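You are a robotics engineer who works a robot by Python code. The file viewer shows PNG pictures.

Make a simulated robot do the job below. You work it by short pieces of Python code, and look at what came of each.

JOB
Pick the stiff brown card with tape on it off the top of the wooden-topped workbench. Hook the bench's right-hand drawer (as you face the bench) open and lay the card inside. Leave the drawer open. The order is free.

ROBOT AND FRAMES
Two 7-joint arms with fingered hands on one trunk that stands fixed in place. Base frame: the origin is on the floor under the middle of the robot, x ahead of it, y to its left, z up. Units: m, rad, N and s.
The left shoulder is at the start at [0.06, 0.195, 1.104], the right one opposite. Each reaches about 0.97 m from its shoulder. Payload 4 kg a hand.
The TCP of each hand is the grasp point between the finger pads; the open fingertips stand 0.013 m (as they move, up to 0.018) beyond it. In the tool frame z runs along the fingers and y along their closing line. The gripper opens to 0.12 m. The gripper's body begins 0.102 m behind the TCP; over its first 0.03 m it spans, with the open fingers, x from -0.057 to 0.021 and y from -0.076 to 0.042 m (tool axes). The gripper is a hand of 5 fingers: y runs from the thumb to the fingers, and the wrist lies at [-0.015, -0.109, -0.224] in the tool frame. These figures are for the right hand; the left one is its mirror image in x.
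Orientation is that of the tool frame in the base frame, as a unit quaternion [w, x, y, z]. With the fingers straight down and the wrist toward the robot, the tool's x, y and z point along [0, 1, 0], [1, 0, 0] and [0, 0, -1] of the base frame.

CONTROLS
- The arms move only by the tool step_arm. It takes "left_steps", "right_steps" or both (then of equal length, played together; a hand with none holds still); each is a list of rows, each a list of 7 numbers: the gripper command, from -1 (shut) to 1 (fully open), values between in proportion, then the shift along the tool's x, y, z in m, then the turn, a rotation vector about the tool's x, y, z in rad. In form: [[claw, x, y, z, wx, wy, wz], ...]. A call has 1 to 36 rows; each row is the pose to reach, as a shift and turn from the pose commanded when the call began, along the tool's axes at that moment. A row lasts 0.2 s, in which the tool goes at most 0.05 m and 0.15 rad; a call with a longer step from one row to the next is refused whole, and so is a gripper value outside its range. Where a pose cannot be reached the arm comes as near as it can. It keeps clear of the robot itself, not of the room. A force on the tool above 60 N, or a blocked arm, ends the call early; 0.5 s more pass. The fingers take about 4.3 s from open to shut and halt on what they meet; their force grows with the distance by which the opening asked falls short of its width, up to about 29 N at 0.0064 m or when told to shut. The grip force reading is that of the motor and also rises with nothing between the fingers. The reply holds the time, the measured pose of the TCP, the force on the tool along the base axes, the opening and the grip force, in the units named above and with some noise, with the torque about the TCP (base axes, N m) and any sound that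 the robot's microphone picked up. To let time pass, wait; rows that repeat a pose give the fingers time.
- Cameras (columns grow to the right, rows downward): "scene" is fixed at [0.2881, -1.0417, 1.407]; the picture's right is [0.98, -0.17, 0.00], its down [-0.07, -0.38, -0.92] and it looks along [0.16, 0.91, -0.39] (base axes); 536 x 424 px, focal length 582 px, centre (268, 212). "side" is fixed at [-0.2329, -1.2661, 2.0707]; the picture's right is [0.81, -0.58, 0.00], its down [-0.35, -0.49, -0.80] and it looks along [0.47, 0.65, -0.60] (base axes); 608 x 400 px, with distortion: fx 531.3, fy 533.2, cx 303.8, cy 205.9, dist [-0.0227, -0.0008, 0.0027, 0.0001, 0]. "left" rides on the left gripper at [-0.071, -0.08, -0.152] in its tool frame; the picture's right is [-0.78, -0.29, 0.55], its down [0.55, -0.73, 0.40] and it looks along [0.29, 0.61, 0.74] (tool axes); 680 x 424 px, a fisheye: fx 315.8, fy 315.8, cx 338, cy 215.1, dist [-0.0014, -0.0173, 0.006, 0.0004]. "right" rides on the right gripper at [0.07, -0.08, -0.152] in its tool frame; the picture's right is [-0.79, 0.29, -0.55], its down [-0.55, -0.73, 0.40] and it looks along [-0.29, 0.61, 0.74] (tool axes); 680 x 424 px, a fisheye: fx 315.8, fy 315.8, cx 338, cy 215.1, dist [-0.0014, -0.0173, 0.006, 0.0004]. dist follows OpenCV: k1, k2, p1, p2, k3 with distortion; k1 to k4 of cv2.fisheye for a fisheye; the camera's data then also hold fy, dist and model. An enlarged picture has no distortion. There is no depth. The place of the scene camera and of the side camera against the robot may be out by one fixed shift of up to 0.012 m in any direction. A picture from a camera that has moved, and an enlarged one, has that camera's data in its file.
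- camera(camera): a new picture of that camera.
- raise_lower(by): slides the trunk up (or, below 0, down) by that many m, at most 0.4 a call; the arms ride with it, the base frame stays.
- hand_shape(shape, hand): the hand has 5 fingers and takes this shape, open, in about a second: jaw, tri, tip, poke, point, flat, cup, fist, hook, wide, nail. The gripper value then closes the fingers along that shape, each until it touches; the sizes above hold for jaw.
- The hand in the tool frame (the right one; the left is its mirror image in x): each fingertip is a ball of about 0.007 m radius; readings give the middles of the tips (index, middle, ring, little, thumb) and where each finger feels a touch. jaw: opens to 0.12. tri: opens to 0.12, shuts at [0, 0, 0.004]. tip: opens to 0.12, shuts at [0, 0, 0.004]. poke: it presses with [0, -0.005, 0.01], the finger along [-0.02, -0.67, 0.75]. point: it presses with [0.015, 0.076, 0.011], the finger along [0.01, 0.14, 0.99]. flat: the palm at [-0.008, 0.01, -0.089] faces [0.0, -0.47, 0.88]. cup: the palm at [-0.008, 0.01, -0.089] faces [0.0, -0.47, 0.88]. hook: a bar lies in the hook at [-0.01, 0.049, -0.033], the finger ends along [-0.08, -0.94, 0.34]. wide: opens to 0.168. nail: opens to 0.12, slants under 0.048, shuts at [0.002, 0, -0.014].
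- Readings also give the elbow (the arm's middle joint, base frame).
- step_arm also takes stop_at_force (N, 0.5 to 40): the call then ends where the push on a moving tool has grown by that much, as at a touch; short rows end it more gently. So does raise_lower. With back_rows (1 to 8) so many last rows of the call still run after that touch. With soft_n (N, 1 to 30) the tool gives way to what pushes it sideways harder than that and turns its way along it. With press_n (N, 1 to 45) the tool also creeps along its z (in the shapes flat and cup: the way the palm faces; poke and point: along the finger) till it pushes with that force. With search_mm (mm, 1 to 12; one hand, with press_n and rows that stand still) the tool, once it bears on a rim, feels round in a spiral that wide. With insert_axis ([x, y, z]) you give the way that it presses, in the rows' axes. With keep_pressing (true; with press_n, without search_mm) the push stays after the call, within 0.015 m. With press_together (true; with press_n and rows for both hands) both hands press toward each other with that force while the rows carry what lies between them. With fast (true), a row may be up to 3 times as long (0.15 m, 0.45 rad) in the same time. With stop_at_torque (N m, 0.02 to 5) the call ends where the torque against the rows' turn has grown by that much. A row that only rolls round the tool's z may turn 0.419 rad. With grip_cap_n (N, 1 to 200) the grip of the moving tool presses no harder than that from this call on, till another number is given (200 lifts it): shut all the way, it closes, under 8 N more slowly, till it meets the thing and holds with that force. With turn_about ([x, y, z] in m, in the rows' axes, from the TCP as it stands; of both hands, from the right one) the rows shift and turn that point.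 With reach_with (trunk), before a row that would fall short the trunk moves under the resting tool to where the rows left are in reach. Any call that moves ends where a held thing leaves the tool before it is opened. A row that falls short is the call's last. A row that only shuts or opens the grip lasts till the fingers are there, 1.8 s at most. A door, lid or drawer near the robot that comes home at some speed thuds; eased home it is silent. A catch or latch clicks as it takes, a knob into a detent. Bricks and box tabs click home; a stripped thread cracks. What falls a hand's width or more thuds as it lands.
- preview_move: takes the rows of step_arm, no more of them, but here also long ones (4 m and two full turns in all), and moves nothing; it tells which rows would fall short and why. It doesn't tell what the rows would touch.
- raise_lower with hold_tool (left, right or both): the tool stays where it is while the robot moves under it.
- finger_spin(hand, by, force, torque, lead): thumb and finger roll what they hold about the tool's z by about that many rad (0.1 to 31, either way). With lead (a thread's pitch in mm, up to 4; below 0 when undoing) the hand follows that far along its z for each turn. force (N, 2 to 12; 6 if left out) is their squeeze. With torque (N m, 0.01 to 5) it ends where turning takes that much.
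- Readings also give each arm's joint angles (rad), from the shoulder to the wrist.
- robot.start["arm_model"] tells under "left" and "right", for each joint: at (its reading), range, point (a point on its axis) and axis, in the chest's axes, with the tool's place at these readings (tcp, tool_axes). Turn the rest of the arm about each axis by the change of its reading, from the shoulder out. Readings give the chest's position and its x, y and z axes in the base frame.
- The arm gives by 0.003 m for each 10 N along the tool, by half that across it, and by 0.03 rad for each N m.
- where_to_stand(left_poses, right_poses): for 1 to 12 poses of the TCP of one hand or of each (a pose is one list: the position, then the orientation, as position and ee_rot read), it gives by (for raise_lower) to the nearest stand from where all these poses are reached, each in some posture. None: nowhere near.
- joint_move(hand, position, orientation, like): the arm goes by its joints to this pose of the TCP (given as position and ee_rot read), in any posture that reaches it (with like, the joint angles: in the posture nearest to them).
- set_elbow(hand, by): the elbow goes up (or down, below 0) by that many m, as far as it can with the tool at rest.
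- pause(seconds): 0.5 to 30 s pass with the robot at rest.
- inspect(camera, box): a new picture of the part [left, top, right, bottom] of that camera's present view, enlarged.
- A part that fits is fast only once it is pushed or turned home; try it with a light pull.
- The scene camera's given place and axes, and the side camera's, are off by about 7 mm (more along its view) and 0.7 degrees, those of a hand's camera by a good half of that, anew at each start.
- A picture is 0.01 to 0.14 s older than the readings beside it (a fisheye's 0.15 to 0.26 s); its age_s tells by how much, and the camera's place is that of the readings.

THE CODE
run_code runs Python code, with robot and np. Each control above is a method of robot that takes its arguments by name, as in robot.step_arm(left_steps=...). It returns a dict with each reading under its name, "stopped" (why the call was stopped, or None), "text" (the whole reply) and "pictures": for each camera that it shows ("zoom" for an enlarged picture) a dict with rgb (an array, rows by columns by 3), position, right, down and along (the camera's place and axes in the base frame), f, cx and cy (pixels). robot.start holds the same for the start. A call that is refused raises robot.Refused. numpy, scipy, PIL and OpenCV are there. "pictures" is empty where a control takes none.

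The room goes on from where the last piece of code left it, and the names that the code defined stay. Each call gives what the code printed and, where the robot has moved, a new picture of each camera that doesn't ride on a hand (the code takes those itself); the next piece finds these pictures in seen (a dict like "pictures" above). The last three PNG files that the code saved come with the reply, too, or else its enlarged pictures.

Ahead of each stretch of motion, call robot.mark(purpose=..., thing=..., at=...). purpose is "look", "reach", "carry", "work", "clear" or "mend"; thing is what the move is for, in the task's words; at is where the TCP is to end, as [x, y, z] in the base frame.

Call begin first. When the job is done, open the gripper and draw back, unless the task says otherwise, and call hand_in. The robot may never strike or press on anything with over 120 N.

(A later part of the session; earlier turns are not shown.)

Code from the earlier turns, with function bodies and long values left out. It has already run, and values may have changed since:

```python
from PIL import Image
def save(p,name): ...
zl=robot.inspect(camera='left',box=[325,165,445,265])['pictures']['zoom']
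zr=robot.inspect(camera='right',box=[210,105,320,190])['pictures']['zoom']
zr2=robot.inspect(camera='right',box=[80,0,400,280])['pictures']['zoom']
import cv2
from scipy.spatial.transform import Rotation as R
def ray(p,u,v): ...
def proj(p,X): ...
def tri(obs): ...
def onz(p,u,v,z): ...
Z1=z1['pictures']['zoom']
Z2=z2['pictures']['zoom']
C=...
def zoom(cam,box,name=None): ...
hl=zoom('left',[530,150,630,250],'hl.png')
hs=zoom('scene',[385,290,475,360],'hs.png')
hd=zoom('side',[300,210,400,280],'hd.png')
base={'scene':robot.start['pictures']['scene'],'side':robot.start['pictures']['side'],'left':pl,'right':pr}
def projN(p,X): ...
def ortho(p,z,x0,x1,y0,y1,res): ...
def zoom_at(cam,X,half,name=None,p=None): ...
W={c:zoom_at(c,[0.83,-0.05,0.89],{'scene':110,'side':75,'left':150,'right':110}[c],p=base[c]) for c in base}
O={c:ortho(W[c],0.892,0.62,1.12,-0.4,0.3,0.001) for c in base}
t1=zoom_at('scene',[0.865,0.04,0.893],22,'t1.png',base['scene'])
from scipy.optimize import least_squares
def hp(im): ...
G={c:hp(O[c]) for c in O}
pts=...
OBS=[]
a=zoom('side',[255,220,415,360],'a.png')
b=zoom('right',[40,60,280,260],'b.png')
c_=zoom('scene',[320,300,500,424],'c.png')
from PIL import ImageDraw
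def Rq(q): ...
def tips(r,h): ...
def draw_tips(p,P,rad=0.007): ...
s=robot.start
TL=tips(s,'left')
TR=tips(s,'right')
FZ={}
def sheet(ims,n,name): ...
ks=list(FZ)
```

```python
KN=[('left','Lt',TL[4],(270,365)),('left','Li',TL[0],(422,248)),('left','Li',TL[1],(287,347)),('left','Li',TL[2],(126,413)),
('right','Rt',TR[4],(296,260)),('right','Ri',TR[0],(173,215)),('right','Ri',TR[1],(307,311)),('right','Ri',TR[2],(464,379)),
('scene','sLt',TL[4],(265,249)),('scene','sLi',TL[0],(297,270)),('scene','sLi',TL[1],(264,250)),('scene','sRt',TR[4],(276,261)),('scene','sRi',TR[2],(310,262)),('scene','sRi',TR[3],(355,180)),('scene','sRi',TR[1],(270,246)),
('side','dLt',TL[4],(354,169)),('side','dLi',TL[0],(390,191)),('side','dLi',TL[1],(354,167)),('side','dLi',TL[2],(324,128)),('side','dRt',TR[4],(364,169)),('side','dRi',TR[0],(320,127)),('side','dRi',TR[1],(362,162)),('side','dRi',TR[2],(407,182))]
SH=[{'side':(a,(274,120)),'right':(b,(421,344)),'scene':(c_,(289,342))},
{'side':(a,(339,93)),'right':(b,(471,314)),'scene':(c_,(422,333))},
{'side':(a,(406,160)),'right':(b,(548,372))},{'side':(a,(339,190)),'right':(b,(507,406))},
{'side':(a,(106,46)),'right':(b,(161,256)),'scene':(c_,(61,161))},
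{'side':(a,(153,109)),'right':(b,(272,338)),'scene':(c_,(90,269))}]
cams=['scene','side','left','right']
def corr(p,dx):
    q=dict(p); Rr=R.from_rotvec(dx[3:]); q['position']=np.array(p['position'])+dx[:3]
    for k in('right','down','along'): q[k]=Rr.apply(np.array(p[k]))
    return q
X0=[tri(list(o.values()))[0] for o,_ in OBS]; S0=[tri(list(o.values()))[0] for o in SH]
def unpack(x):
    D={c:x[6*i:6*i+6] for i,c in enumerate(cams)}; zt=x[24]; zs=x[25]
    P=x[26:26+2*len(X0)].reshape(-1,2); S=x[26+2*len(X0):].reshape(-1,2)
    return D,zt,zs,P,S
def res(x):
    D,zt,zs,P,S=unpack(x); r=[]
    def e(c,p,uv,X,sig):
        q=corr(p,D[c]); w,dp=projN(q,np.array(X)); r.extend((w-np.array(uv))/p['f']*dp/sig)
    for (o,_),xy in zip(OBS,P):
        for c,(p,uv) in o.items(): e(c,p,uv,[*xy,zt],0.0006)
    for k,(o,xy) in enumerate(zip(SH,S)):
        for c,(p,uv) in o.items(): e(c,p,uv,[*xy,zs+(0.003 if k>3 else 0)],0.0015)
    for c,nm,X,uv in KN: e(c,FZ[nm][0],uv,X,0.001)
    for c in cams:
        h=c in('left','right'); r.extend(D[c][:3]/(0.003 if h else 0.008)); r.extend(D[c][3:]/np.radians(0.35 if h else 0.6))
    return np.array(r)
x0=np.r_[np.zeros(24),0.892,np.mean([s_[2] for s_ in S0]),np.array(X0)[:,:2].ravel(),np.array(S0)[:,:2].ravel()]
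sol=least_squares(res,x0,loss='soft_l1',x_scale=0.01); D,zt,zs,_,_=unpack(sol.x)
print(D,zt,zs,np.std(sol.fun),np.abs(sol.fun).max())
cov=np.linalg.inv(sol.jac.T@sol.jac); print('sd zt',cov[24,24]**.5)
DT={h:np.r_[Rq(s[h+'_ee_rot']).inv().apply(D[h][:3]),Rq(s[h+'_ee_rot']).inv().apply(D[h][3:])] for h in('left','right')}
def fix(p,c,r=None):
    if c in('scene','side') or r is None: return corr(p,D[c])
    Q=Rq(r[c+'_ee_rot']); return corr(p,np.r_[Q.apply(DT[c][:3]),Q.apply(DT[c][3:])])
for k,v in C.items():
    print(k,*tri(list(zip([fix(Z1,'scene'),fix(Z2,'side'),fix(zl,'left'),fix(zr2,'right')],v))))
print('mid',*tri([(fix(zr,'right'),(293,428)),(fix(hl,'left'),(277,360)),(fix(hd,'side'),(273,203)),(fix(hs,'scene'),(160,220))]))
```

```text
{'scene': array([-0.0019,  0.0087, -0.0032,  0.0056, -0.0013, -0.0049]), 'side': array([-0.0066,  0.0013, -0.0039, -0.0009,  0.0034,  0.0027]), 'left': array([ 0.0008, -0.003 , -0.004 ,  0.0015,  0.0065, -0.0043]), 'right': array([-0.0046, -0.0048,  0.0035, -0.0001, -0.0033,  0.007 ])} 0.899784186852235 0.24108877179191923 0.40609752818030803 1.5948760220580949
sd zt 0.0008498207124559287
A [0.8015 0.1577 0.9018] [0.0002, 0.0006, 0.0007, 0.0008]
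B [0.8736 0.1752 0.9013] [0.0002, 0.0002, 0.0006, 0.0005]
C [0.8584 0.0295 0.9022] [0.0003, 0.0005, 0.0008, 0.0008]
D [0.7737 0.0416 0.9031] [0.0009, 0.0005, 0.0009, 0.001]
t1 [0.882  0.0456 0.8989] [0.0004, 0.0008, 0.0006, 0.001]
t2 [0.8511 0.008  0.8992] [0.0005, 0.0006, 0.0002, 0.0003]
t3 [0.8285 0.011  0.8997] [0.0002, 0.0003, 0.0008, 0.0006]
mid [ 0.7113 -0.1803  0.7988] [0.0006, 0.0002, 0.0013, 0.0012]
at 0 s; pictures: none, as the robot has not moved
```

```python
def onx(p,u,v,x):
    o,d=ray(p,u,v);return o+d*(x-o[0])/d[0]
fr=fix(zr,'right'); fs=fix(hs,'scene'); fd=fix(hd,'side'); fl=fix(hl,'left'); fb=fix(b,'right'); fa=fix(a,'side'); fr2=fix(zr2,'right')
print('handle (right cam) at z .799')
for uv in [(170,205),(160,240),(148,275),(175,335),(230,380),(293,428),(360,470),(420,503),(470,510),(500,485),(523,465)]: print(uv,onz(fr,*uv,0.799))
print('handle (scene)')
for uv in [(185,112),(140,122),(122,145),(160,220),(235,305),(290,328),(360,330)]: print(uv,onz(fs,*uv,0.799))
print('top edge',onz(fr,80,0,0.9),onz(fr,680,455,0.9),onz(fs,195,0,.9),onz(fs,536,415,.9),onz(fl,0,455,.9),onz(fl,680,85,.9), onz(fa,578,222,0.9))
for xe in (0.695,0.70):
    print('bottom edge',onx(fr,0,65,xe),onx(fr,680,565,xe),onx(fs,105,0,xe),onx(fs,437,423,xe),onx(fl,680,125,xe))
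for xf in (0.745,0.755,0.765):
    print('drawer bottom',xf,onx(fr,0,238,xf),onx(fr,600,657,xf),onx(fs,5,5,xf),onx(fs,310,423,xf),onx(fd,492,396,xf),onx(fb,377,221,xf),onx(fa,530,243,xf))
ims=[Image.fromarray(ortho(p,0.799,0.67,0.79,-0.29,-0.07,0.0004)) for p in (fr,fs,fd,fl)]
sheet(ims,2,'h.png')
```

```text
handle (right cam) at z .799
(170, 205) [ 0.7534 -0.1142  0.799 ]
(160, 240) [ 0.7397 -0.1188  0.799 ]
(148, 275) [ 0.726  -0.1228  0.799 ]
(175, 335) [ 0.7134 -0.139   0.799 ]
(230, 380) [ 0.7115 -0.1583  0.799 ]
(293, 428) [ 0.7104 -0.1801  0.799 ]
(360, 470) [ 0.712  -0.2024  0.799 ]
(420, 503) [ 0.7149 -0.2222  0.799 ]
(470, 510) [ 0.7242 -0.2359  0.799 ]
(500, 485) [ 0.7398 -0.2396  0.799 ]
(523, 465) [ 0.7524 -0.2425  0.799 ]
handle (scene)
(185, 112) [ 0.7452 -0.1206  0.799 ]
(140, 122) [ 0.7282 -0.1237  0.799 ]
(122, 145) [ 0.717  -0.1358  0.799 ]
(160, 220) [ 0.7117 -0.1786  0.799 ]
(235, 305) [ 0.7155 -0.2252  0.799 ]
(290, 328) [ 0.7266 -0.239   0.799 ]
(360, 330) [ 0.7465 -0.2436  0.799 ]
top edge [ 0.6958 -0.0907  0.9   ] [ 0.695  -0.2648  0.9   ] [ 0.6963 -0.2162  0.9   ] [ 0.6951 -0.4147  0.9   ] [ 0.6976 -0.0638  0.9   ] [ 0.6966 -0.2569  0.9   ] [ 0.6969 -0.5994  0.9   ]
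bottom edge [ 0.695  -0.0788  0.8671] [ 0.695  -0.2862  0.8662] [ 0.695  -0.1596  0.8681] [ 0.695 -0.374  0.868] [ 0.695  -0.2664  0.873 ]
bottom edge [ 0.7    -0.0769  0.8617] [ 0.7    -0.2876  0.8609] [ 0.7    -0.1489  0.8616] [ 0.7    -0.366   0.8614] [ 0.7    -0.2782  0.8561]
drawer bottom 0.745 [ 0.745  -0.0754  0.7502] [ 0.745  -0.3041  0.7507] [0.745  0.0318 0.7527] [ 0.745  -0.225   0.7524] [ 0.745  -0.3553  0.7497] [0.745  0.1304 0.759 ] [ 0.745  -0.5069  0.7542]
drawer bottom 0.755 [ 0.755  -0.0721  0.7378] [ 0.755  -0.3069  0.7383] [0.755  0.055  0.7385] [ 0.755  -0.2074  0.7382] [ 0.755  -0.346   0.7363] [0.755  0.1392 0.7469] [ 0.755  -0.4992  0.7408]
drawer bottom 0.765 [ 0.765  -0.0688  0.7253] [ 0.765  -0.3097  0.7259] [0.765  0.0782 0.7243] [ 0.765  -0.1898  0.7241] [ 0.765  -0.3368  0.7229] [0.765  0.148  0.7347] [ 0.765  -0.4915  0.7275]
at 0 s; pictures: h.png
```

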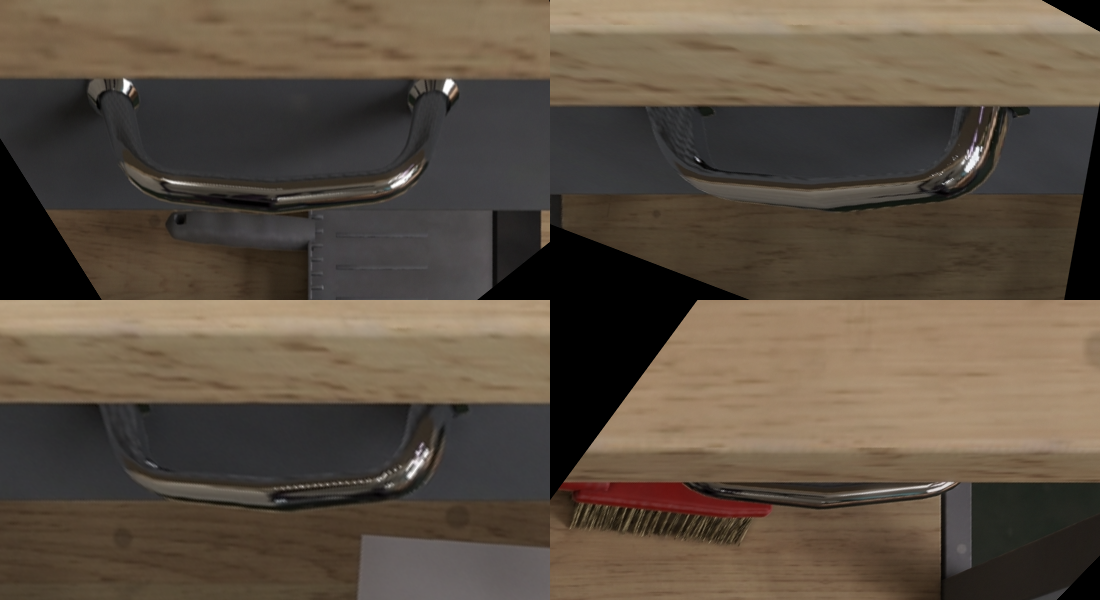

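```python
def ori(pitch,yaw=0,roll=0):
    # tool z pitched below the horizontal by pitch deg, heading yaw deg
    R0=R.from_matrix(np.array([[0,1,0],[1,0,0],[0,0,-1.]]).T)
    return R.from_euler('z',yaw,degrees=True)*R.from_euler('x',roll,degrees=True)*R.from_euler('y',pitch-90,degrees=True)*R0
def qw(Q): x,y,z,w=Q.as_quat(); return [w,x,y,z]
print(ori(45).as_matrix())
HB=np.array([-0.01,0.049,-0.033])
def hookpose(bar,pitch,yaw=0):
    Q=ori(pitch,yaw); return np.array(bar)-Q.apply(HB),Q
for pitch in (25,40,55,70,85):
    out=[]
    for x in (0.711,0.6,0.52,0.48,0.44,0.41,0.38):
        p,Q=hookpose([x,-0.18,0.799],pitch)
        r=robot.where_to_stand(right_poses=[list(p)+qw(Q)])
        out.append((x,r.get('by')))
    print(pitch,out)
print(r)
S_=fix(base['scene'],'scene');D_=fix(base['side'],'side')
print('platform corner',tri([(S_,(110,340)),(D_,(215,308))]), tri([(S_,(110,308)),(D_,(212,290))]))
print('bottle',onz(S_,374,176,.9),onz(D_,286,146,.9),'mug',onz(S_,356,163,.9),'tray',onz(S_,443,182,.9))
```

```text
[[ 0.      0.7071  0.7071]
 [ 1.      0.      0.    ]
 [ 0.      0.7071 -0.7071]]
25 [(0.711, 0.0), (0.6, 0.0), (0.52, 0.0), (0.48, 0.0), (0.44, 0.0), (0.41, 0.0), (0.38, 0.0)]
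40 [(0.711, 0.0), (0.6, 0.0), (0.52, 0.0), (0.48, 0.0), (0.44, -0.5), (0.41, 0.0), (0.38, 0.0)]
55 [(0.711, 0.0), (0.6, 0.0), (0.52, 0.0), (0.48, 0.0), (0.44, None), (0.41, None), (0.38, None)]
70 [(0.711, 0.0), (0.6, 0.0), (0.52, 0.0), (0.48, 0.0), (0.44, -0.5), (0.41, -0.5), (0.38, -0.5)]
85 [(0.711, 0.0), (0.6, 0.0), (0.52, 0.0), (0.48, 0.0), (0.44, -0.2), (0.41, -0.4), (0.38, -0.4)]
{'stopped': None, 'text': 'by: -0.4', 'by': -0.4, 'pictures': {}}
platform corner (array([ 0.1758, -0.2213,  0.8604]), [0.0036, 0.0036]) (array([ 0.1816, -0.2003,  0.9101]), [0.0005, 0.0005])
bottle [0.8303 0.3746 0.9   ] [0.8361 0.3747 0.9   ] mug [0.8193 0.494  0.9   ] tray [0.9906 0.2965 0.9   ]
at 0 s; pictures: scene, side
```

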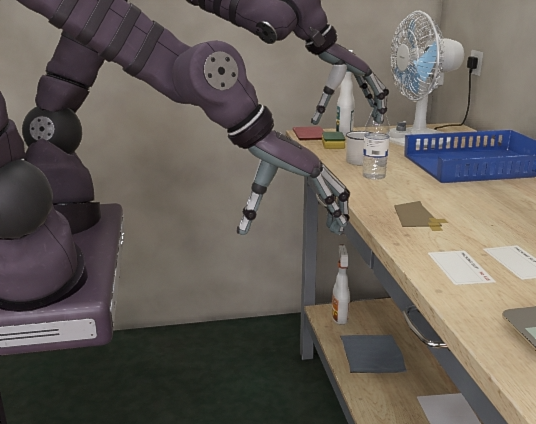

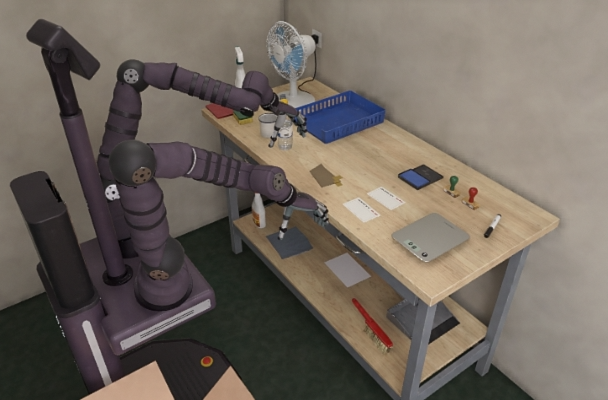

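```python
from scipy.spatial.transform import Slerp
last=robot.start
def pose(h,r=None):
    r=r or last; return np.array(r[h+'_position']),Rq(r[h+'_ee_rot'])
def torows(p0,Q0,poses):
    return [[float(g),*map(float,Q0.inv().apply(np.array(p)-p0)),*map(float,(Q0.inv()*Q).as_rotvec())] for g,p,Q in poses]
p0,Q0=pose('right')
for pitch in (20,30,40,55):
  for yaw in (0,):
    ps=[(1,*hookpose([0.6,-0.18,0.83],pitch)),(1,*hookpose([0.711,-0.18,0.83],pitch))]+[(1,*hookpose([x,-0.18,0.799],pitch,yaw)) for x in (0.711,0.6,0.55,0.52,0.50,0.48,0.46,0.44,0.42,0.40)]
    r=robot.preview_move(right_steps=torows(p0,Q0,ps)); print(pitch,yaw,r['text'])
```

```text
20 0 every row is in reach
right fingertips at the last pose, as now bent (base frame): [[0.441, -0.164, 0.804], [0.441, -0.181, 0.804], [0.437, -0.198, 0.806], [0.421, -0.213, 0.813], [0.393, -0.17, 0.679]]
30 0 right hand would fall short: row 10, 11, 12 (row 10: the arm would meet the robot's body; short by 0.02 m and 0.0 rad; another posture of the arm reaches the last pose; with reach_with the robot looks for a place from which the rows are in reach)
right fingertips at the last pose, as now bent (base frame): [[0.441, -0.164, 0.796], [0.441, -0.181, 0.796], [0.438, -0.198, 0.8], [0.423, -0.213, 0.809], [0.372, -0.17, 0.681]]
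40 0 right hand would fall short: row 9, 10, 11, 12 (row 9: the arm would meet the robot's body; short by 0.01 m and 0.0 rad; another posture of the arm reaches the last pose; with reach_with the robot looks for a place from which the rows are in reach)
right fingertips at the last pose, as now bent (base frame): [[0.44, -0.164, 0.789], [0.44, -0.181, 0.789], [0.437, -0.198, 0.793], [0.424, -0.213, 0.805], [0.352, -0.17, 0.688]]
55 0 right hand would fall short: row 1, 2, 3, 4, 5, 6, 7, 8, 9, 10, 11, 12 (row 1: joint 1, 2 at its end (1 is at the shoulder); short by 0.03 m and 0.052 rad; no clear posture reaches the last pose from here; it does with the tool turned by [0.297, 0.367, 0.209] rad about the base axes; with reach_with the robot looks for a place from which the rows are in reach)
right fingertips at the last pose, as now bent (base frame): [[0.436, -0.164, 0.779], [0.436, -0.181, 0.779], [0.434, -0.198, 0.783], [0.425, -0.213, 0.799], [0.325, -0.17, 0.704]]
at 0 s; pictures: scene, side
```

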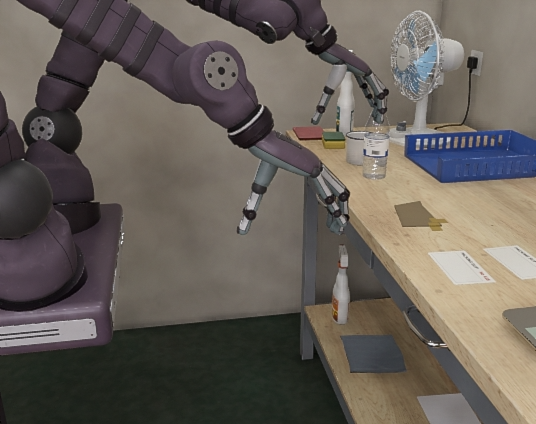

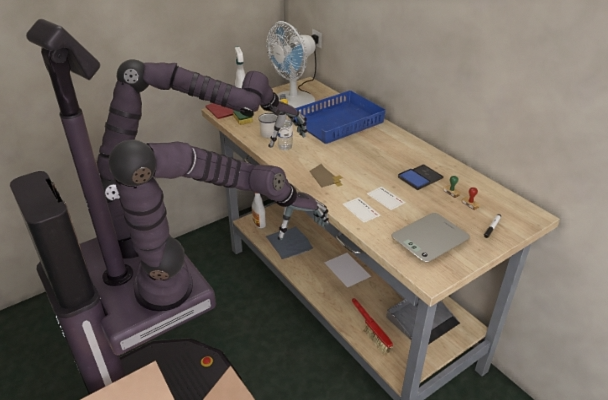

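```python
robot.mark(purpose='reach',thing="the bench's right-hand drawer",at=[0.73,-0.17,0.745])
last=robot.hand_shape(shape='hook',hand='right'); print(last['text'])
k1=fix(zoom('scene',[235,120,375,235]),'scene'); k2=fix(zoom('side',[265,170,345,235]),'side')
def toolgrid(p,r,h,x,ys,zs,name):
    P,Q=pose(h,r); im=Image.fromarray(np.asarray(p['rgb']).astype(np.uint8)).resize((p['rgb'].shape[1]*2,p['rgb'].shape[0]*2),Image.LANCZOS); d=ImageDraw.Draw(im)
    f=lambda y,z: tuple(2*proj(p,P+Q.apply([x,y,z])))
    for y in ys: d.line([f(y,zs[0]),f(y,zs[-1])],fill=(255,255,0)); d.text(f(y,zs[-1]),f'{y:.2f}')
    for z in zs: d.line([f(ys[0],z),f(ys[-1],z)],fill=(255,255,0)); d.text(f(ys[-1],z),f'{z:.2f}')
    for X in tips(r,h): u,v=2*proj(p,X); d.ellipse([u-3,v-3,u+3,v+3],fill=(255,0,0))
    im.save(name)
toolgrid(k1,last,'right',-0.02,np.arange(-0.06,0.101,0.02),np.arange(-0.16,0.021,0.02),'k1.png'); save(k2,'k2.png')
save(robot.camera(camera='right')['pictures']['right'],'r.png')
```

```text
time_s: 1.6
left_position: [0.6537, 0.0878, 1.1298]
left_ee_rot: [0.0, 0.708, 0.707, 0.0]
left_wrist_force: [-0.2, -1.0, -1.0]
left_ft_torque: [0.01, 0.01, 0.0]
left_finger_gap: 0.1198
left_finger_force: 0.2
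left_shape: jaw
left_fingertips: [[-0.0069, 0.0672, 0.005], [0.0115, 0.0668, 0.0056], [0.0287, 0.0679, -0.0002], [0.0428, 0.0688, -0.0178], [-0.0003, -0.0673, 0.0019]]
left_joint angles: [-0.197, 0.377, 0.269, 1.759, -1.002, 0.757, 0.976]
left_elbow: [0.2203, 0.2588, 1.4103]
right_position: [0.4562, -0.2654, 1.0607]
right_ee_rot: [-0.001, 0.708, 0.707, 0.0]
right_wrist_force: [0.1, 0.3, 0.1]
right_ft_torque: [0.03, -0.01, -0.01]
right_finger_gap: 0.0402
right_finger_force: 0.1
right_shape: hook
right_fingertips: [[0.0081, 0.0386, -0.0171], [-0.0102, 0.0418, -0.0084], [-0.028, 0.0406, -0.0121], [-0.0465, 0.0291, -0.0298], [0.0562, 0.0675, -0.0483]]
right_joint angles: [0.613, -0.267, 0.648, 2.44, -0.55, 0.311, 0.428]
right_elbow: [0.0192, -0.2609, 1.4476]
trunk travel left (down, up): [-0.526, 0.064]
chest position: [0.0017, 0.0004, 1.1031]
chest axes: [[1.0, 0.0, -0.0014], [0.0, 1.0, 0.0003], [0.0014, -0.0003, 1.0]]
at 2 s; pictures: scene, side, k1.png, k2.png, r.png
```

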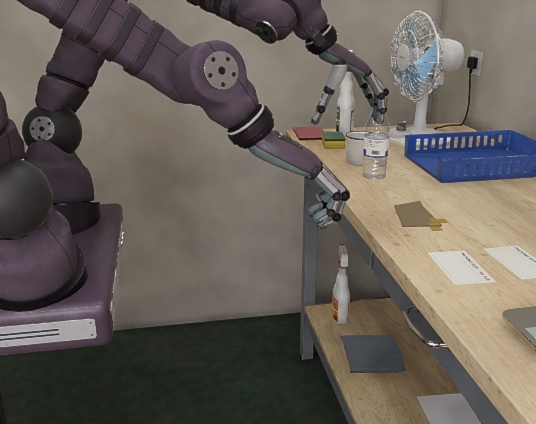

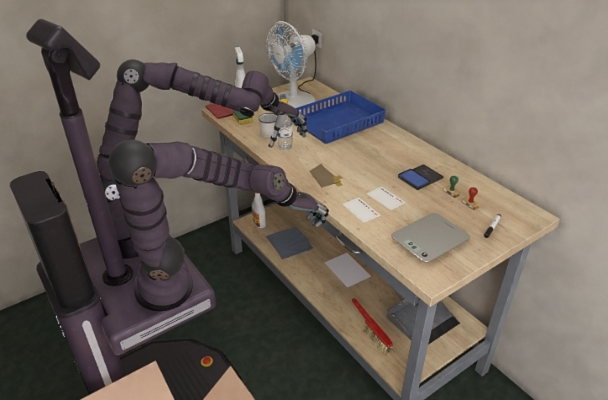

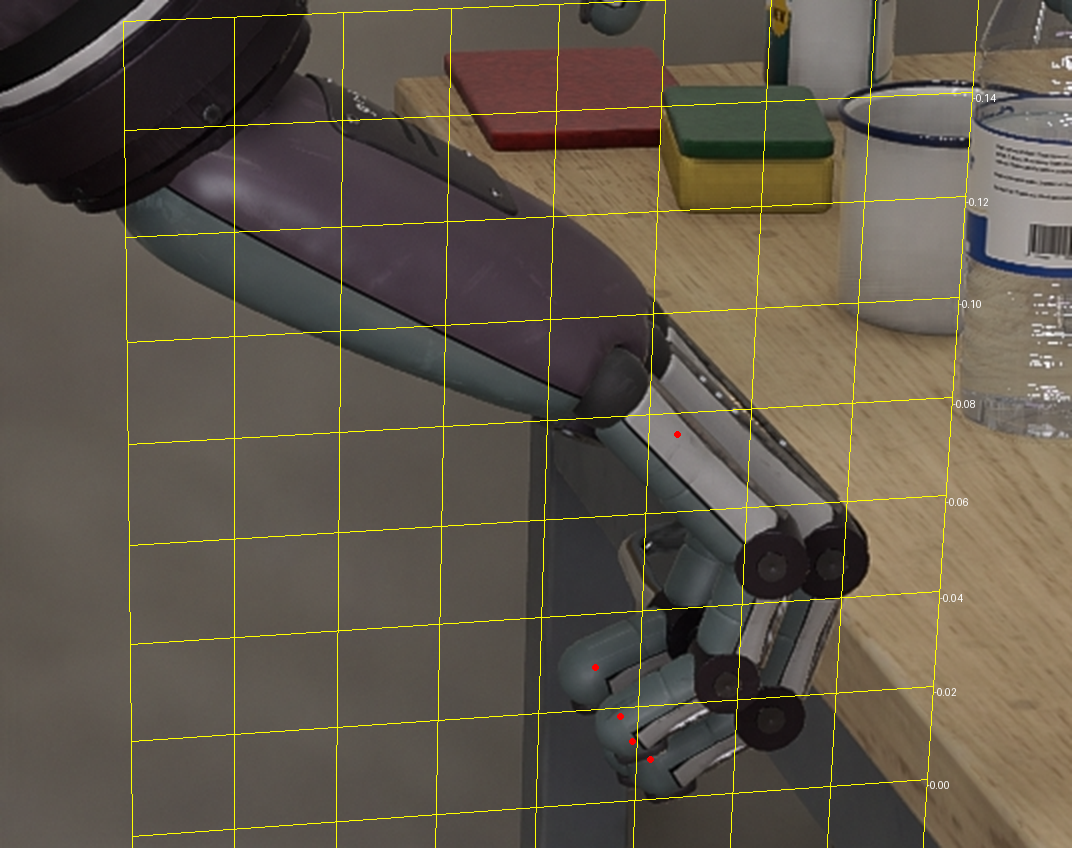

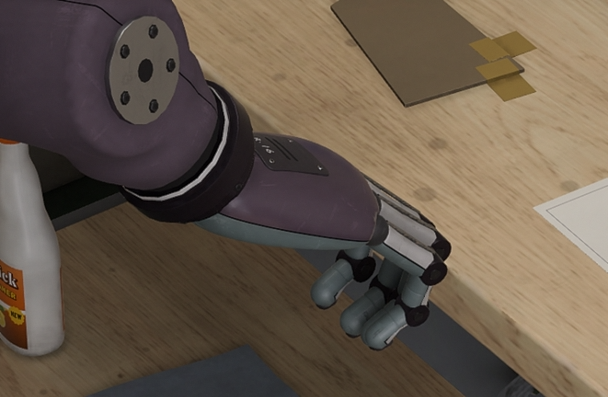

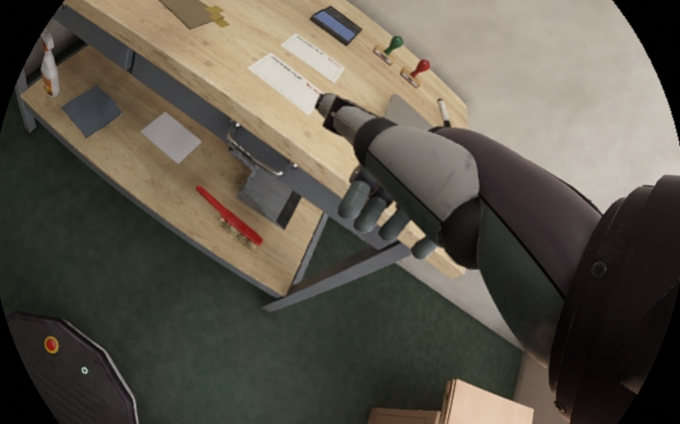

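```python
P,Q=pose('right')
def ontool(p,u,v,x):
    o,d=ray(p,u,v); o=Q.inv().apply(o-P); d=Q.inv().apply(d); return o+d*(x-o[0])/d[0]
J={k:ontool(k1,u/2,v/2,x) for k,(u,v,x) in dict(rP=(830,563,-0.036),rD=(771,720,-0.036),lP=(772,566,-0.055),lD=(727,683,-0.054),lM=(612,388,-0.05),rM=(640,345,-0.03)).items()}
print(J)
T=np.array(last['right_fingertips'])
def wx(v,x): return np.array([x,v[1],v[2]])
F=[]
for i in range(3):
    off=T[i]-T[2]; F.append([wx(J['rM']+off*.7,T[i][0]),wx(J['rP']+off*.7,T[i][0]),wx(J['rD']+off,T[i][0]),T[i]])
F.append([wx(J['lM'],-0.048),wx(J['lP'],-0.047),wx(J['lD'],-0.047),T[3]])
HP=np.array([f[k]+(f[k+1]-f[k])*t for f in F for k in range(3) for t in np.linspace(0,1,9)]+[T[4]+(np.array([0.01,-0.02,-0.11])-T[4])*t for t in np.linspace(0,1,9)])
hb=np.array([(0.755,0.064),(0.742,0.061),(0.727,0.057),(0.7155,0.045),(0.7112,0)])
hb=np.vstack([hb,hb[-2::-1]*[1,-1]])
BAR=np.array([[*(hb[k]+(hb[k+1]-hb[k])*t+[0,-0.180]),0.799] for k in range(len(hb)-1) for t in np.linspace(0,1,14)])
def clear(p,Q):
    X=p+Q.apply(HP)
    cb=np.linalg.norm(X[:,None]-BAR[None],axis=-1).min()-0.013
    ct=np.hypot(np.maximum(0.695-X[:,0],0),np.maximum(0.865-X[:,2],0)).min()-0.0075
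    cf=0.755-X[:,0].max()-0.008
    return np.array([cb,ct,cf])
for yaw in (0,10,15,20):
  for roll in (0,-5):
    for pitch in (-10,0,10,20):
        Qq=ori(pitch,yaw,roll); ref=np.array([-0.019,0.04,-0.015])
        xs=np.arange(0.68,0.75,0.001); zs_=np.arange(0.78,0.84,0.001)
        M=np.array([[clear(np.array([x,-0.18,z])-Qq.apply(ref),Qq).min() for z in zs_[::2]] for x in xs[::2]])
        from scipy.ndimage import label
        best=None
        for th in np.arange(0.008,-0.006,-0.0005):
            L,_=label(M>th,np.ones((3,3))); A_=set(L[0])-{0}; B_=set(L[xs[::2]>0.725][:,zs_[::2]<0.80].ravel())-{0}
            if A_&B_: best=th;break
        print(yaw,roll,pitch,None if best is None else round(best,4))
```

```text
{'rP': array([-0.036 ,  0.072 , -0.0539]), 'rD': array([-0.036 ,  0.0619, -0.0222]), 'lP': array([-0.055 ,  0.0546, -0.0616]), 'lD': array([-0.054 ,  0.0473, -0.0383]), 'lM': array([-0.05  ,  0.0243, -0.0962]), 'rM': array([-0.03  ,  0.0348, -0.0974])}
0 0 -10 None
0 0 0 -0.005
0 0 10 -0.004
0 0 20 -0.0035
0 -5 -10 None
0 -5 0 -0.004
0 -5 10 -0.0035
0 -5 20 -0.003
10 0 -10 None
10 0 0 -0.0035
10 0 10 -0.0015
10 0 20 -0.002
10 -5 -10 None
10 -5 0 -0.002
10 -5 10 -0.0005
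10 -5 20 -0.001
15 0 -10 None
15 0 0 -0.003
15 0 10 -0.0015
15 0 20 -0.002
15 -5 -10 None
15 -5 0 -0.0015
15 -5 10 -0.0
15 -5 20 -0.001
20 0 -10 None
20 0 0 -0.0025
20 0 10 -0.001
20 0 20 -0.002
20 -5 -10 None
20 -5 0 -0.001
20 -5 10 -0.0
20 -5 20 -0.001
at 2 s; pictures: none, as the robot has not moved
```

```python
from scipy.optimize import minimize
ref=np.array([-0.019,0.04,-0.015])
def st(v):
    Qq=ori(v[3],v[4],v[5]); return np.array(v[:3])-Qq.apply(ref),Qq
def clearv(p,Q):
    X=p+Q.apply(HP)
    cb=np.linalg.norm(X[:,None]-BAR[None],axis=-1).min(1)-0.013
    dx=0.695-X[:,0];dz=0.865-X[:,2]
    ct=np.where((dx<0)&(dz<0),np.maximum(dx,dz),np.hypot(np.maximum(dx,0),np.maximum(dz,0)))-0.0075
    cf=0.755-X[:,0]-0.008
    return np.r_[cb,ct,cf]
sc=np.array([.001,.001,.001,1,1,1])
def path(x,n=6):
    K=x.reshape(-1,6)*sc
    return [K[k]+(K[k+1]-K[k])*t for k in range(len(K)-1) for t in np.linspace(0,1,n,endpoint=False)]+[K[-1]]
def cost(x):
    pa=path(x); c=np.concatenate([clearv(*st(v)) for v in pa])*1000
    K=x.reshape(-1,6)
    p,Qq=st(pa[-1]); Tt=p+Qq.apply(T[:4])
    e=np.sum(np.maximum(Tt[:3,2]-0.794,0)**2)*1e6+np.sum(np.maximum(0.727-Tt[:,0],0)**2)*1e6+max(K[0,0]-680,0)**2+0.05*max(18-K[-1,3],0)**2
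    e+=0.002*np.sum(np.diff(K[:,3:],axis=0)**2)+0.0006*np.sum(np.diff(K[:,:3],axis=0)**2)+0.0003*np.sum(K[:,4:]**2)
    return np.log(np.sum(np.exp(-2*c)))/2+e
x0=np.array([[680,-180,818,5,15,-5],[705,-180,818,5,15,-5],[725,-180,817,8,15,-5],[734,-180,808,12,15,-5],[736,-180,793,20,15,-5]],float).ravel()
o=minimize(cost,x0,method='L-BFGS-B',options=dict(maxiter=80,eps=1e-3))
print(o.x.reshape(-1,6).round(1))
for v in path(o.x,3): print(v.round(3),clear(*st(v)))
```

```text
[[ 680.  -180.7  822.7    3.     7.9   -6.1]
 [ 702.6 -180.9  822.3    3.1    9.    -7. ]
 [ 725.1 -181.4  820.7    2.9   11.7   -8.8]
 [ 738.5 -180.1  814.2    9.4   14.6   -6.8]
 [ 740.  -179.9  793.8   18.    15.9   -3.3]]
[ 0.68  -0.181  0.823  3.018  7.9   -6.123] [0.0229 0.0201 0.0616]
[ 0.688 -0.181  0.823  3.038  8.264 -6.407] [0.0177 0.0155 0.0541]
[ 0.695 -0.181  0.822  3.058  8.627 -6.69 ] [0.0136 0.0125 0.0466]
[ 0.703 -0.181  0.822  3.079  8.991 -6.974] [0.0111 0.0098 0.0391]
[ 0.71  -0.181  0.822  3.011  9.907 -7.567] [0.0076 0.0076 0.0318]
[ 0.718 -0.181  0.821  2.944 10.822 -8.159] [0.0043 0.0055 0.0245]
[ 0.725 -0.181  0.821  2.877 11.738 -8.752] [0.003  0.0035 0.0172]
[ 0.73  -0.181  0.819  5.053 12.701 -8.093] [0.0024 0.0028 0.0126]
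[ 0.734 -0.181  0.816  7.23  13.664 -7.435] [0.0033 0.0037 0.008 ]
[ 0.738 -0.18   0.814  9.406 14.627 -6.777] [0.0056 0.0046 0.0034]
[ 0.739 -0.18   0.807 12.257 15.061 -5.634] [0.0033 0.0099 0.0028]
[ 0.739 -0.18   0.801 15.107 15.494 -4.492] [0.0025 0.0153 0.0023]
[ 0.74  -0.18   0.794 17.958 15.927 -3.349] [0.0023 0.0208 0.0017]
at 2 s; pictures: none, as the robot has not moved
```

```python
HK=o.x.reshape(-1,6)*sc
from scipy.interpolate import PchipInterpolator
def curve(keys,n,refp=np.zeros(3),ease=0.25,w=None):
    # keys: (g, TCP position, Q); a smooth path of the point refp through them, n rows
    Qr=keys[0][2]
    V=np.array([[g,*(np.array(p)+Qq.apply(refp)),*(Qq*Qr.inv()).as_rotvec()] for g,p,Qq in keys])
    d=np.maximum(np.linalg.norm(np.diff(V[:,1:4],axis=0),axis=1)/0.05,np.linalg.norm(np.diff(V[:,4:],axis=0),axis=1)/0.15)+1e-6 if w is None else np.array(w,float)
    u=np.r_[0,np.cumsum(d)]/d.sum(); f=PchipInterpolator(u,V)
    t=(np.arange(n)+.5)/n; v=np.minimum(1,np.minimum(t,1-t)/ease) if ease else np.ones(n); S=np.cumsum(v)/v.sum()
    out=[]
    for s_ in S:
        x=f(min(s_,1)); Qq=R.from_rotvec(x[4:])*Qr; out.append((float(np.clip(x[0],-1,1)),x[1:4]-Qq.apply(refp),Qq))
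    return out
CMD={h:(1.,*pose(h)) for h in('left','right')}
def at(g,X,Qq,refp): return (g,np.array(X,float)-Qq.apply(refp),Qq)
def show(r,hs=('left','right')):
    print('t',r['time_s'],'stopped',r['stopped'])
    for l in r['text'].split('\n'):
        if any(l.startswith(h) for h in hs) or not(l.startswith(('left','right','chest','trunk','time'))): print(' ',l)
def go(left=None,right=None,preview=False,**kw):
    global last
    a={}
    for h,ps in(('left',left),('right',right)):
        if ps: a[h+'_steps']=torows(CMD[h][1],CMD[h][2],ps)
    if preview: print(robot.preview_move(**a)['text']); return
    last=robot.step_arm(**a,**kw)
    for h,ps in(('left',left),('right',right)):
        if ps: CMD[h]=ps[-1] if not last['stopped'] else (ps[-1][0],*pose(h))
    show(last,[h for h,ps in(('left',left),('right',right)) if ps])
fzl=fix(zl,'left')
CARD=np.array([onz(fzl,u,v,0.9028) for u,v in [(601,409),(171,567),(43,399),(130,359),(487,142)]])
def centroid(P):
    x,y=P[:,0],P[:,1];x1,y1=np.roll(x,-1),np.roll(y,-1);c=x*y1-x1*y;A=c.sum()/2
    return np.array([((x+x1)*c).sum(),((y+y1)*c).sum()])/(6*A),abs(A)
print(CARD,centroid(CARD))
FM=np.mean(last['left_fingertips'][:2],axis=0); PC=np.array([0,-0.0005,0.0045])
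Lh=at(1,[0.832,0.094,0.922],ori(90),FM)
Rh=(1.,*st([0.655,-0.1807,0.8227,3,7.9,-6.1]))
Ls=[Lh,at(1,[0.79,0.094,0.91],ori(80),FM),at(1,[0.72,0.094,0.91],ori(35),FM),at(1,[0.686,0.07,0.902],ori(15),PC),at(1,[0.68,0.09,1.0],ori(30),PC)]
go(left=Ls,right=[Rh]*5,preview=True)
zoom('scene',[270,0,410,130],'lh.png');
```

```text
[[0.7729 0.0416 0.9028]
 [0.8002 0.1576 0.9028]
 [0.8718 0.1748 0.9028]
 [0.8655 0.145  0.9028]
 [0.8571 0.0292 0.9028]] (array([0.8257, 0.0979]), np.float64(0.009905331073960586))
left hand would fall short: row 3 (row 3: the arm would meet the other arm; short by 0.006 m and 0.07 rad; another posture of the arm reaches the last pose; with reach_with the robot looks for a place from which the rows are in reach)
left fingertips at the last pose, as now bent (base frame): [[0.713, 0.085, 1.059], [0.713, 0.102, 1.059], [0.709, 0.119, 1.062], [0.694, 0.134, 1.072], [0.644, 0.091, 0.944]]
right fingertips at the last pose, as now bent (base frame): [[0.648, -0.155, 0.819], [0.659, -0.171, 0.824], [0.658, -0.189, 0.825], [0.642, -0.21, 0.816], [0.612, -0.108, 0.844]]
at 2 s; pictures: scene, side, lh.png
```

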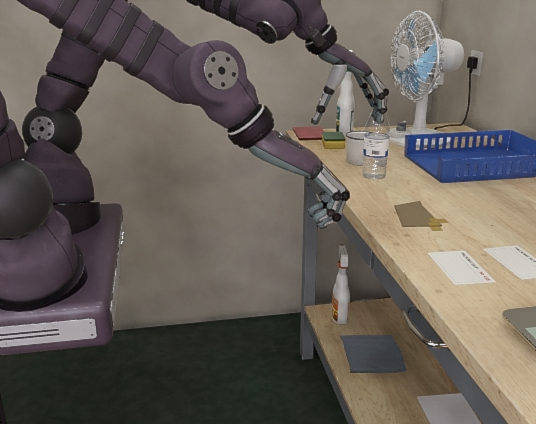

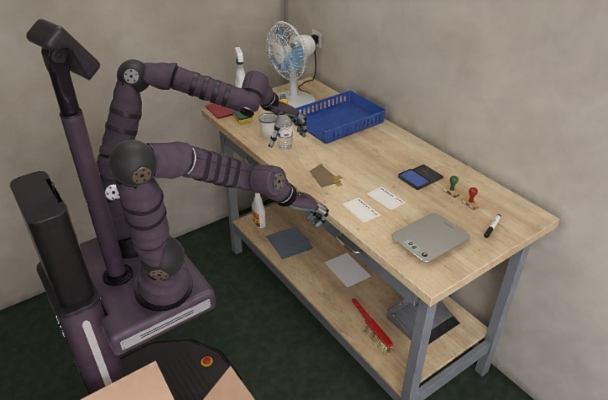

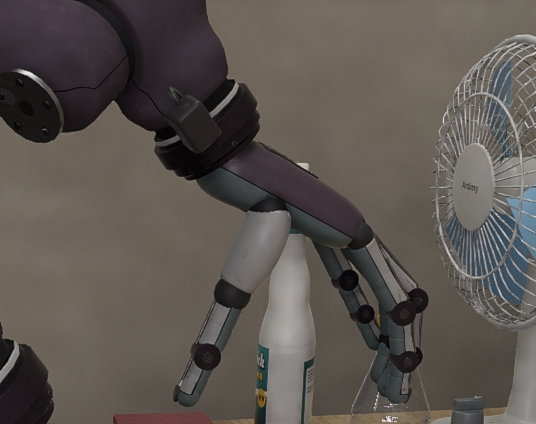

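```python
Lh=at(1,[0.832,0.097,0.922],ori(90),FM)
Ls=[Lh,at(1,[0.79,0.097,0.91],ori(80),FM),at(1,[0.755,0.097,0.91],ori(57),FM),at(1,[0.72,0.097,0.91],ori(35),FM),at(1,[0.686,0.07,0.902],ori(15),PC),at(1,[0.68,0.09,1.0],ori(30),PC)]
go(left=Ls,preview=True)
go(left=Ls,right=[(1.,*st([0.62,-0.24,0.84,10,7.9,-6.1]))]*6,preview=True)
```

```text
every row is in reach
left fingertips at the last pose, as now bent (base frame): [[0.713, 0.085, 1.059], [0.713, 0.102, 1.059], [0.709, 0.119, 1.062], [0.694, 0.134, 1.072], [0.644, 0.091, 0.944]]
every row is in reach
left fingertips at the last pose, as now bent (base frame): [[0.713, 0.085, 1.059], [0.713, 0.102, 1.059], [0.709, 0.119, 1.062], [0.694, 0.134, 1.072], [0.644, 0.091, 0.944]]
right fingertips at the last pose, as now bent (base frame): [[0.613, -0.214, 0.836], [0.624, -0.23, 0.841], [0.623, -0.248, 0.842], [0.606, -0.27, 0.835], [0.581, -0.167, 0.865]]
at 2 s; pictures: scene, side
```

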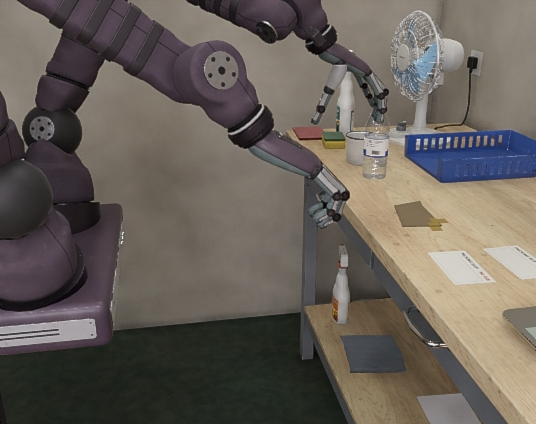

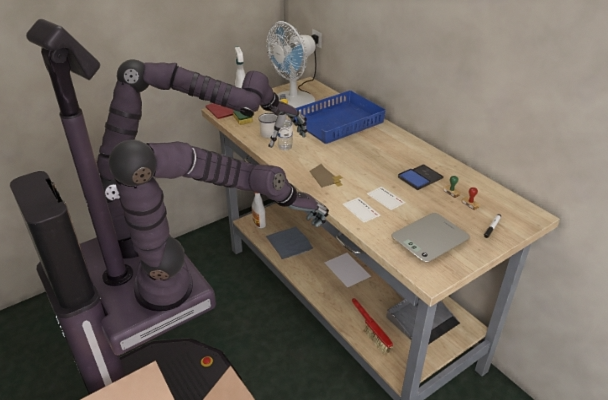

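```python
robot.mark(purpose='reach',thing='the stiff brown card with tape on it',at=list(map(float,at(1,[0.832,0.097,0.909],ori(90),FM)[1])))
ps=curve([CMD['left'],at(1,[0.818,0.096,0.99],ori(90),FM),Lh],10,FM,ease=0.35)
go(left=ps)
print(tips(last,'left'))
def cam(c,name=None):
    p=robot.camera(camera=c)['pictures'][c]
    if name: save(p,name)
    return fix(p,c,last)
def zat(c,X,half,name=None): return fix(zoom_at(c,X,half,name),c,last)
cam('left','l.png')
q=zat('scene',[0.8,0.097,0.92],55); draw_tips(q,tips(last,'left')).save('s.png')
```

```text
t 4.8 stopped None
  left_position: [0.7663, 0.0946, 0.9274]
  left_ee_rot: [0.0, 0.708, 0.707, 0.0]
  left_wrist_force: [0.8, 0.2, 0.1]
  left_ft_torque: [0.03, -0.02, -0.01]
  left_finger_gap: 0.1198
  left_finger_force: 0.0
  left_shape: jaw
  left_fingertips: [[-0.0069, 0.0672, 0.005], [0.0115, 0.0668, 0.0056], [0.0287, 0.0679, -0.0002], [0.0428, 0.0688, -0.0178], [-0.0003, -0.0673, 0.0019]]
  left_joint angles: [-0.164, 0.84, 0.037, 1.55, -1.302, 0.429, 1.201]
  left_elbow: [0.3443, 0.2182, 1.3137]
  left joints allow a turn about the tool's z of: [1.396, -1.396]
[[0.8335 0.0876 0.9224]
 [0.8331 0.106  0.9218]
 [0.8342 0.1232 0.9276]
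 [0.8352 0.1373 0.9452]
 [0.699  0.0944 0.9255]]
at 5 s; pictures: scene, side, l.png, s.png
```

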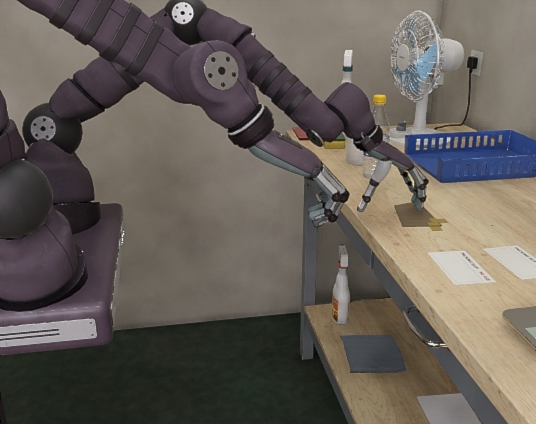

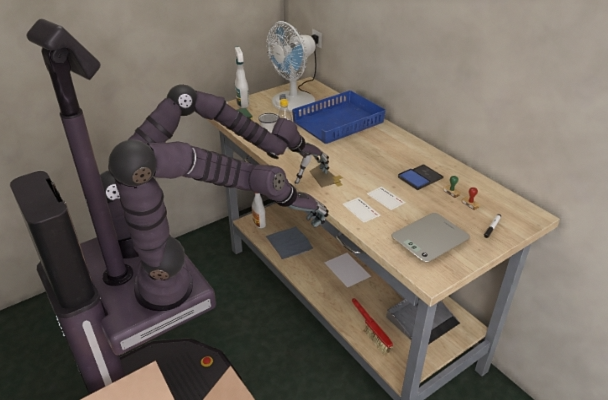

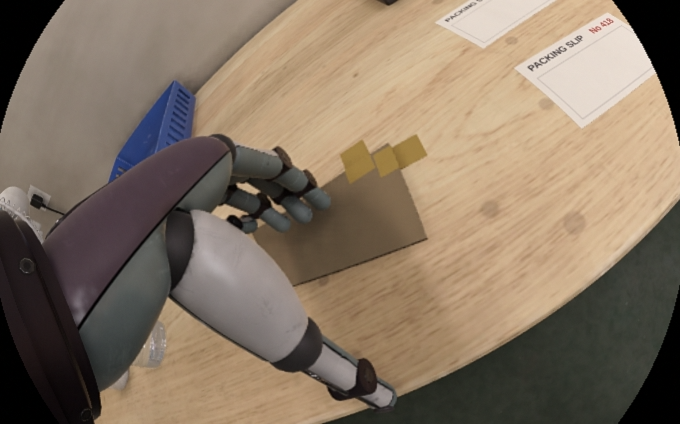

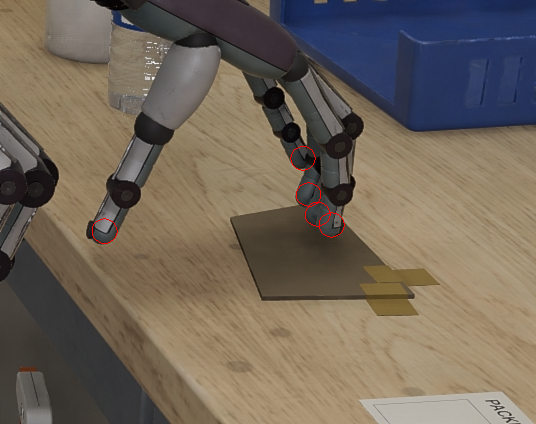

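```python
ps=[at(1,[0.832,0.097,z],ori(90),FM) for z in (0.9175,0.913,0.911,0.9098,0.9088,0.9078)]
go(left=ps,stop_at_force=4)
print(tips(last,'left'))
```

```text
t 6.2 stopped None
  left_position: [0.7652, 0.0951, 0.9155]
  left_ee_rot: [0.002, 0.708, 0.707, 0.001]
  left_wrist_force: [-0.9, 0.4, 2.7]
  left_ft_torque: [0.03, -0.12, 0.01]
  left_finger_gap: 0.1193
  left_finger_force: 0.1
  left_shape: jaw
  left_fingertips: [[-0.0069, 0.0672, 0.005], [0.011, 0.0671, 0.0045], [0.0287, 0.0679, -0.0002], [0.0428, 0.0688, -0.0178], [-0.0003, -0.0673, 0.0019]]
  left_touch: [-, [0.0095, 0.0669, 0.0122], -, -, -]
  left_joint angles: [-0.176, 0.853, 0.002, 1.562, -1.344, 0.396, 1.255]
  left_elbow: [0.3473, 0.2158, 1.3116]
  left joints allow a turn about the tool's z of: [1.571, -1.571]
[[0.8324 0.0881 0.9108]
 [0.8323 0.106  0.9113]
 [0.8331 0.1237 0.9159]
 [0.834  0.1378 0.9335]
 [0.6979 0.0949 0.9133]]
at 6 s; pictures: scene, side
```

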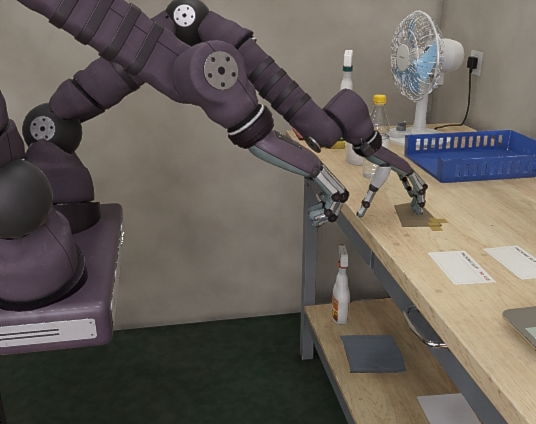

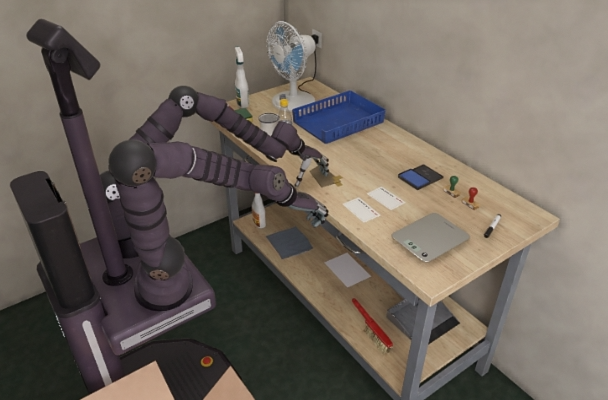

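```python
robot.mark(purpose='work',thing='the stiff brown card with tape on it',at=list(map(float,at(1,[0.725,0.097,0.907],ori(35),FM)[1])))
ps=[at(1,[x,0.097,z],ori(pt,0,rl),FM) for x,z,pt,rl in [(0.8315,0.9065,90,1),(0.828,0.906,90,1.5),(0.821,0.906,90,1.5),(0.813,0.906,89,1.5),(0.805,0.906,86,1.5),(0.797,0.906,82,1.5),(0.792,0.906,79,1.5)]]
go(left=ps)
print(tips(last,'left'))
cam('left','l.png')
q=zat('scene',[0.78,0.097,0.92],55); draw_tips(q,tips(last,'left')).save('s.png')
```

```text
t 8.2 stopped None
  left_position: [0.7248, 0.0957, 0.9009]
  left_ee_rot: [0.06, 0.704, 0.702, 0.083]
  left_wrist_force: [2.1, -0.1, 2.4]
  left_ft_torque: [0.06, -0.22, 0.03]
  left_finger_gap: 0.1199
  left_finger_force: 0.0
  left_shape: jaw
  left_fingertips: [[-0.0069, 0.0672, 0.005], [0.0124, 0.069, 0.0048], [0.0287, 0.0679, -0.0002], [0.0428, 0.0688, -0.0178], [-0.0003, -0.0673, 0.0019]]
  left_touch: [-, [0.0075, 0.0712, 0.0127], -, -, -]
  left_joint angles: [-0.112, 0.752, -0.061, 1.857, -2.431, 0.428, 2.264]
  left_elbow: [0.3265, 0.2493, 1.3307]
  left joints allow a turn about the tool's z of: [2.443, -2.443]
[[0.7916 0.0886 0.9093]
 [0.7933 0.1078 0.9105]
 [0.7913 0.124  0.9157]
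 [0.7886 0.1375 0.9336]
 [0.6593 0.0959 0.8855]]
at 8 s; pictures: scene, side, l.png, s.png
```

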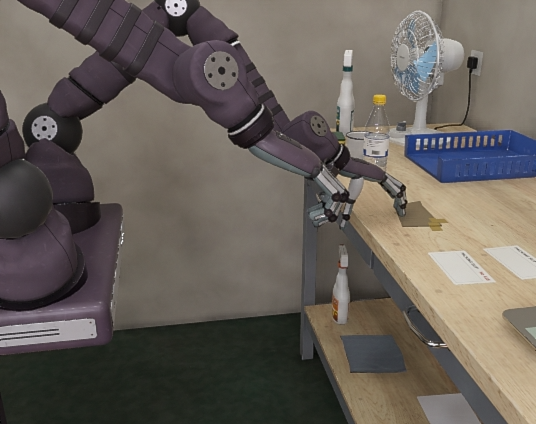

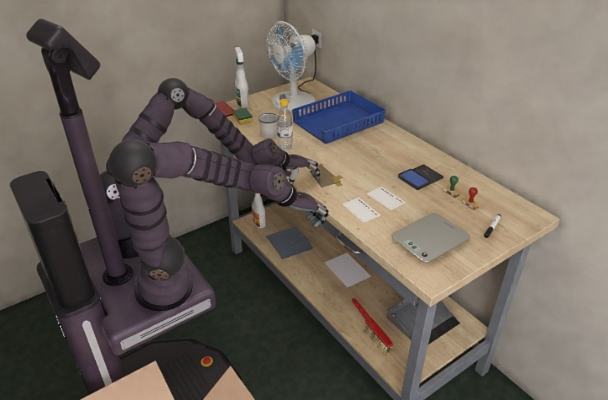

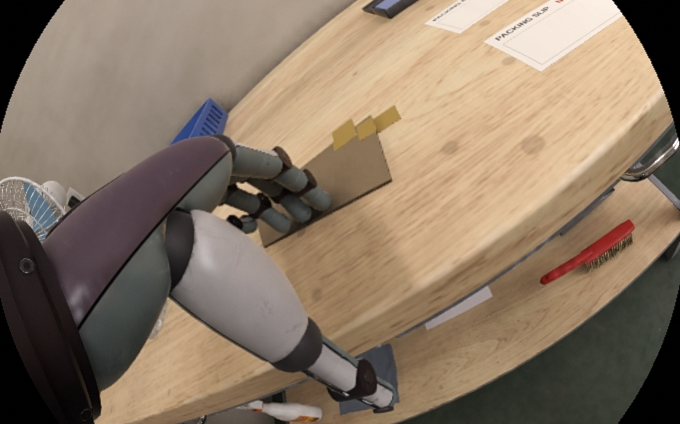

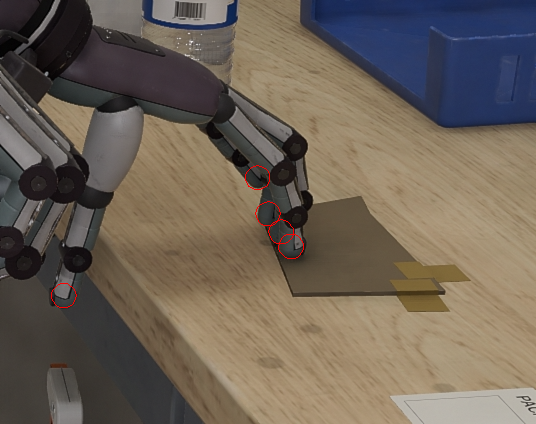

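```python
n1=zoom('scene',[370,180,470,260]); n2=zoom_at('scene',[0.865,0.04,0.893],22,None,base['scene'])
def I(p): return Image.fromarray(np.asarray(p['rgb']).astype(np.uint8))
def diff(p,q): return Image.fromarray(np.clip(128+2*(p['rgb'].astype(int)-q['rgb'].astype(int)),0,255).astype(np.uint8))
sheet([I(n1),diff(n1,Z1),I(n2),diff(n2,t1)],2,'d.png')
q=zat('left',[0.81,0.07,0.903],70); draw_tips(q,tips(last,'left')).save('l.png')
```

```text
at 8 s; pictures: d.png, l.png
```

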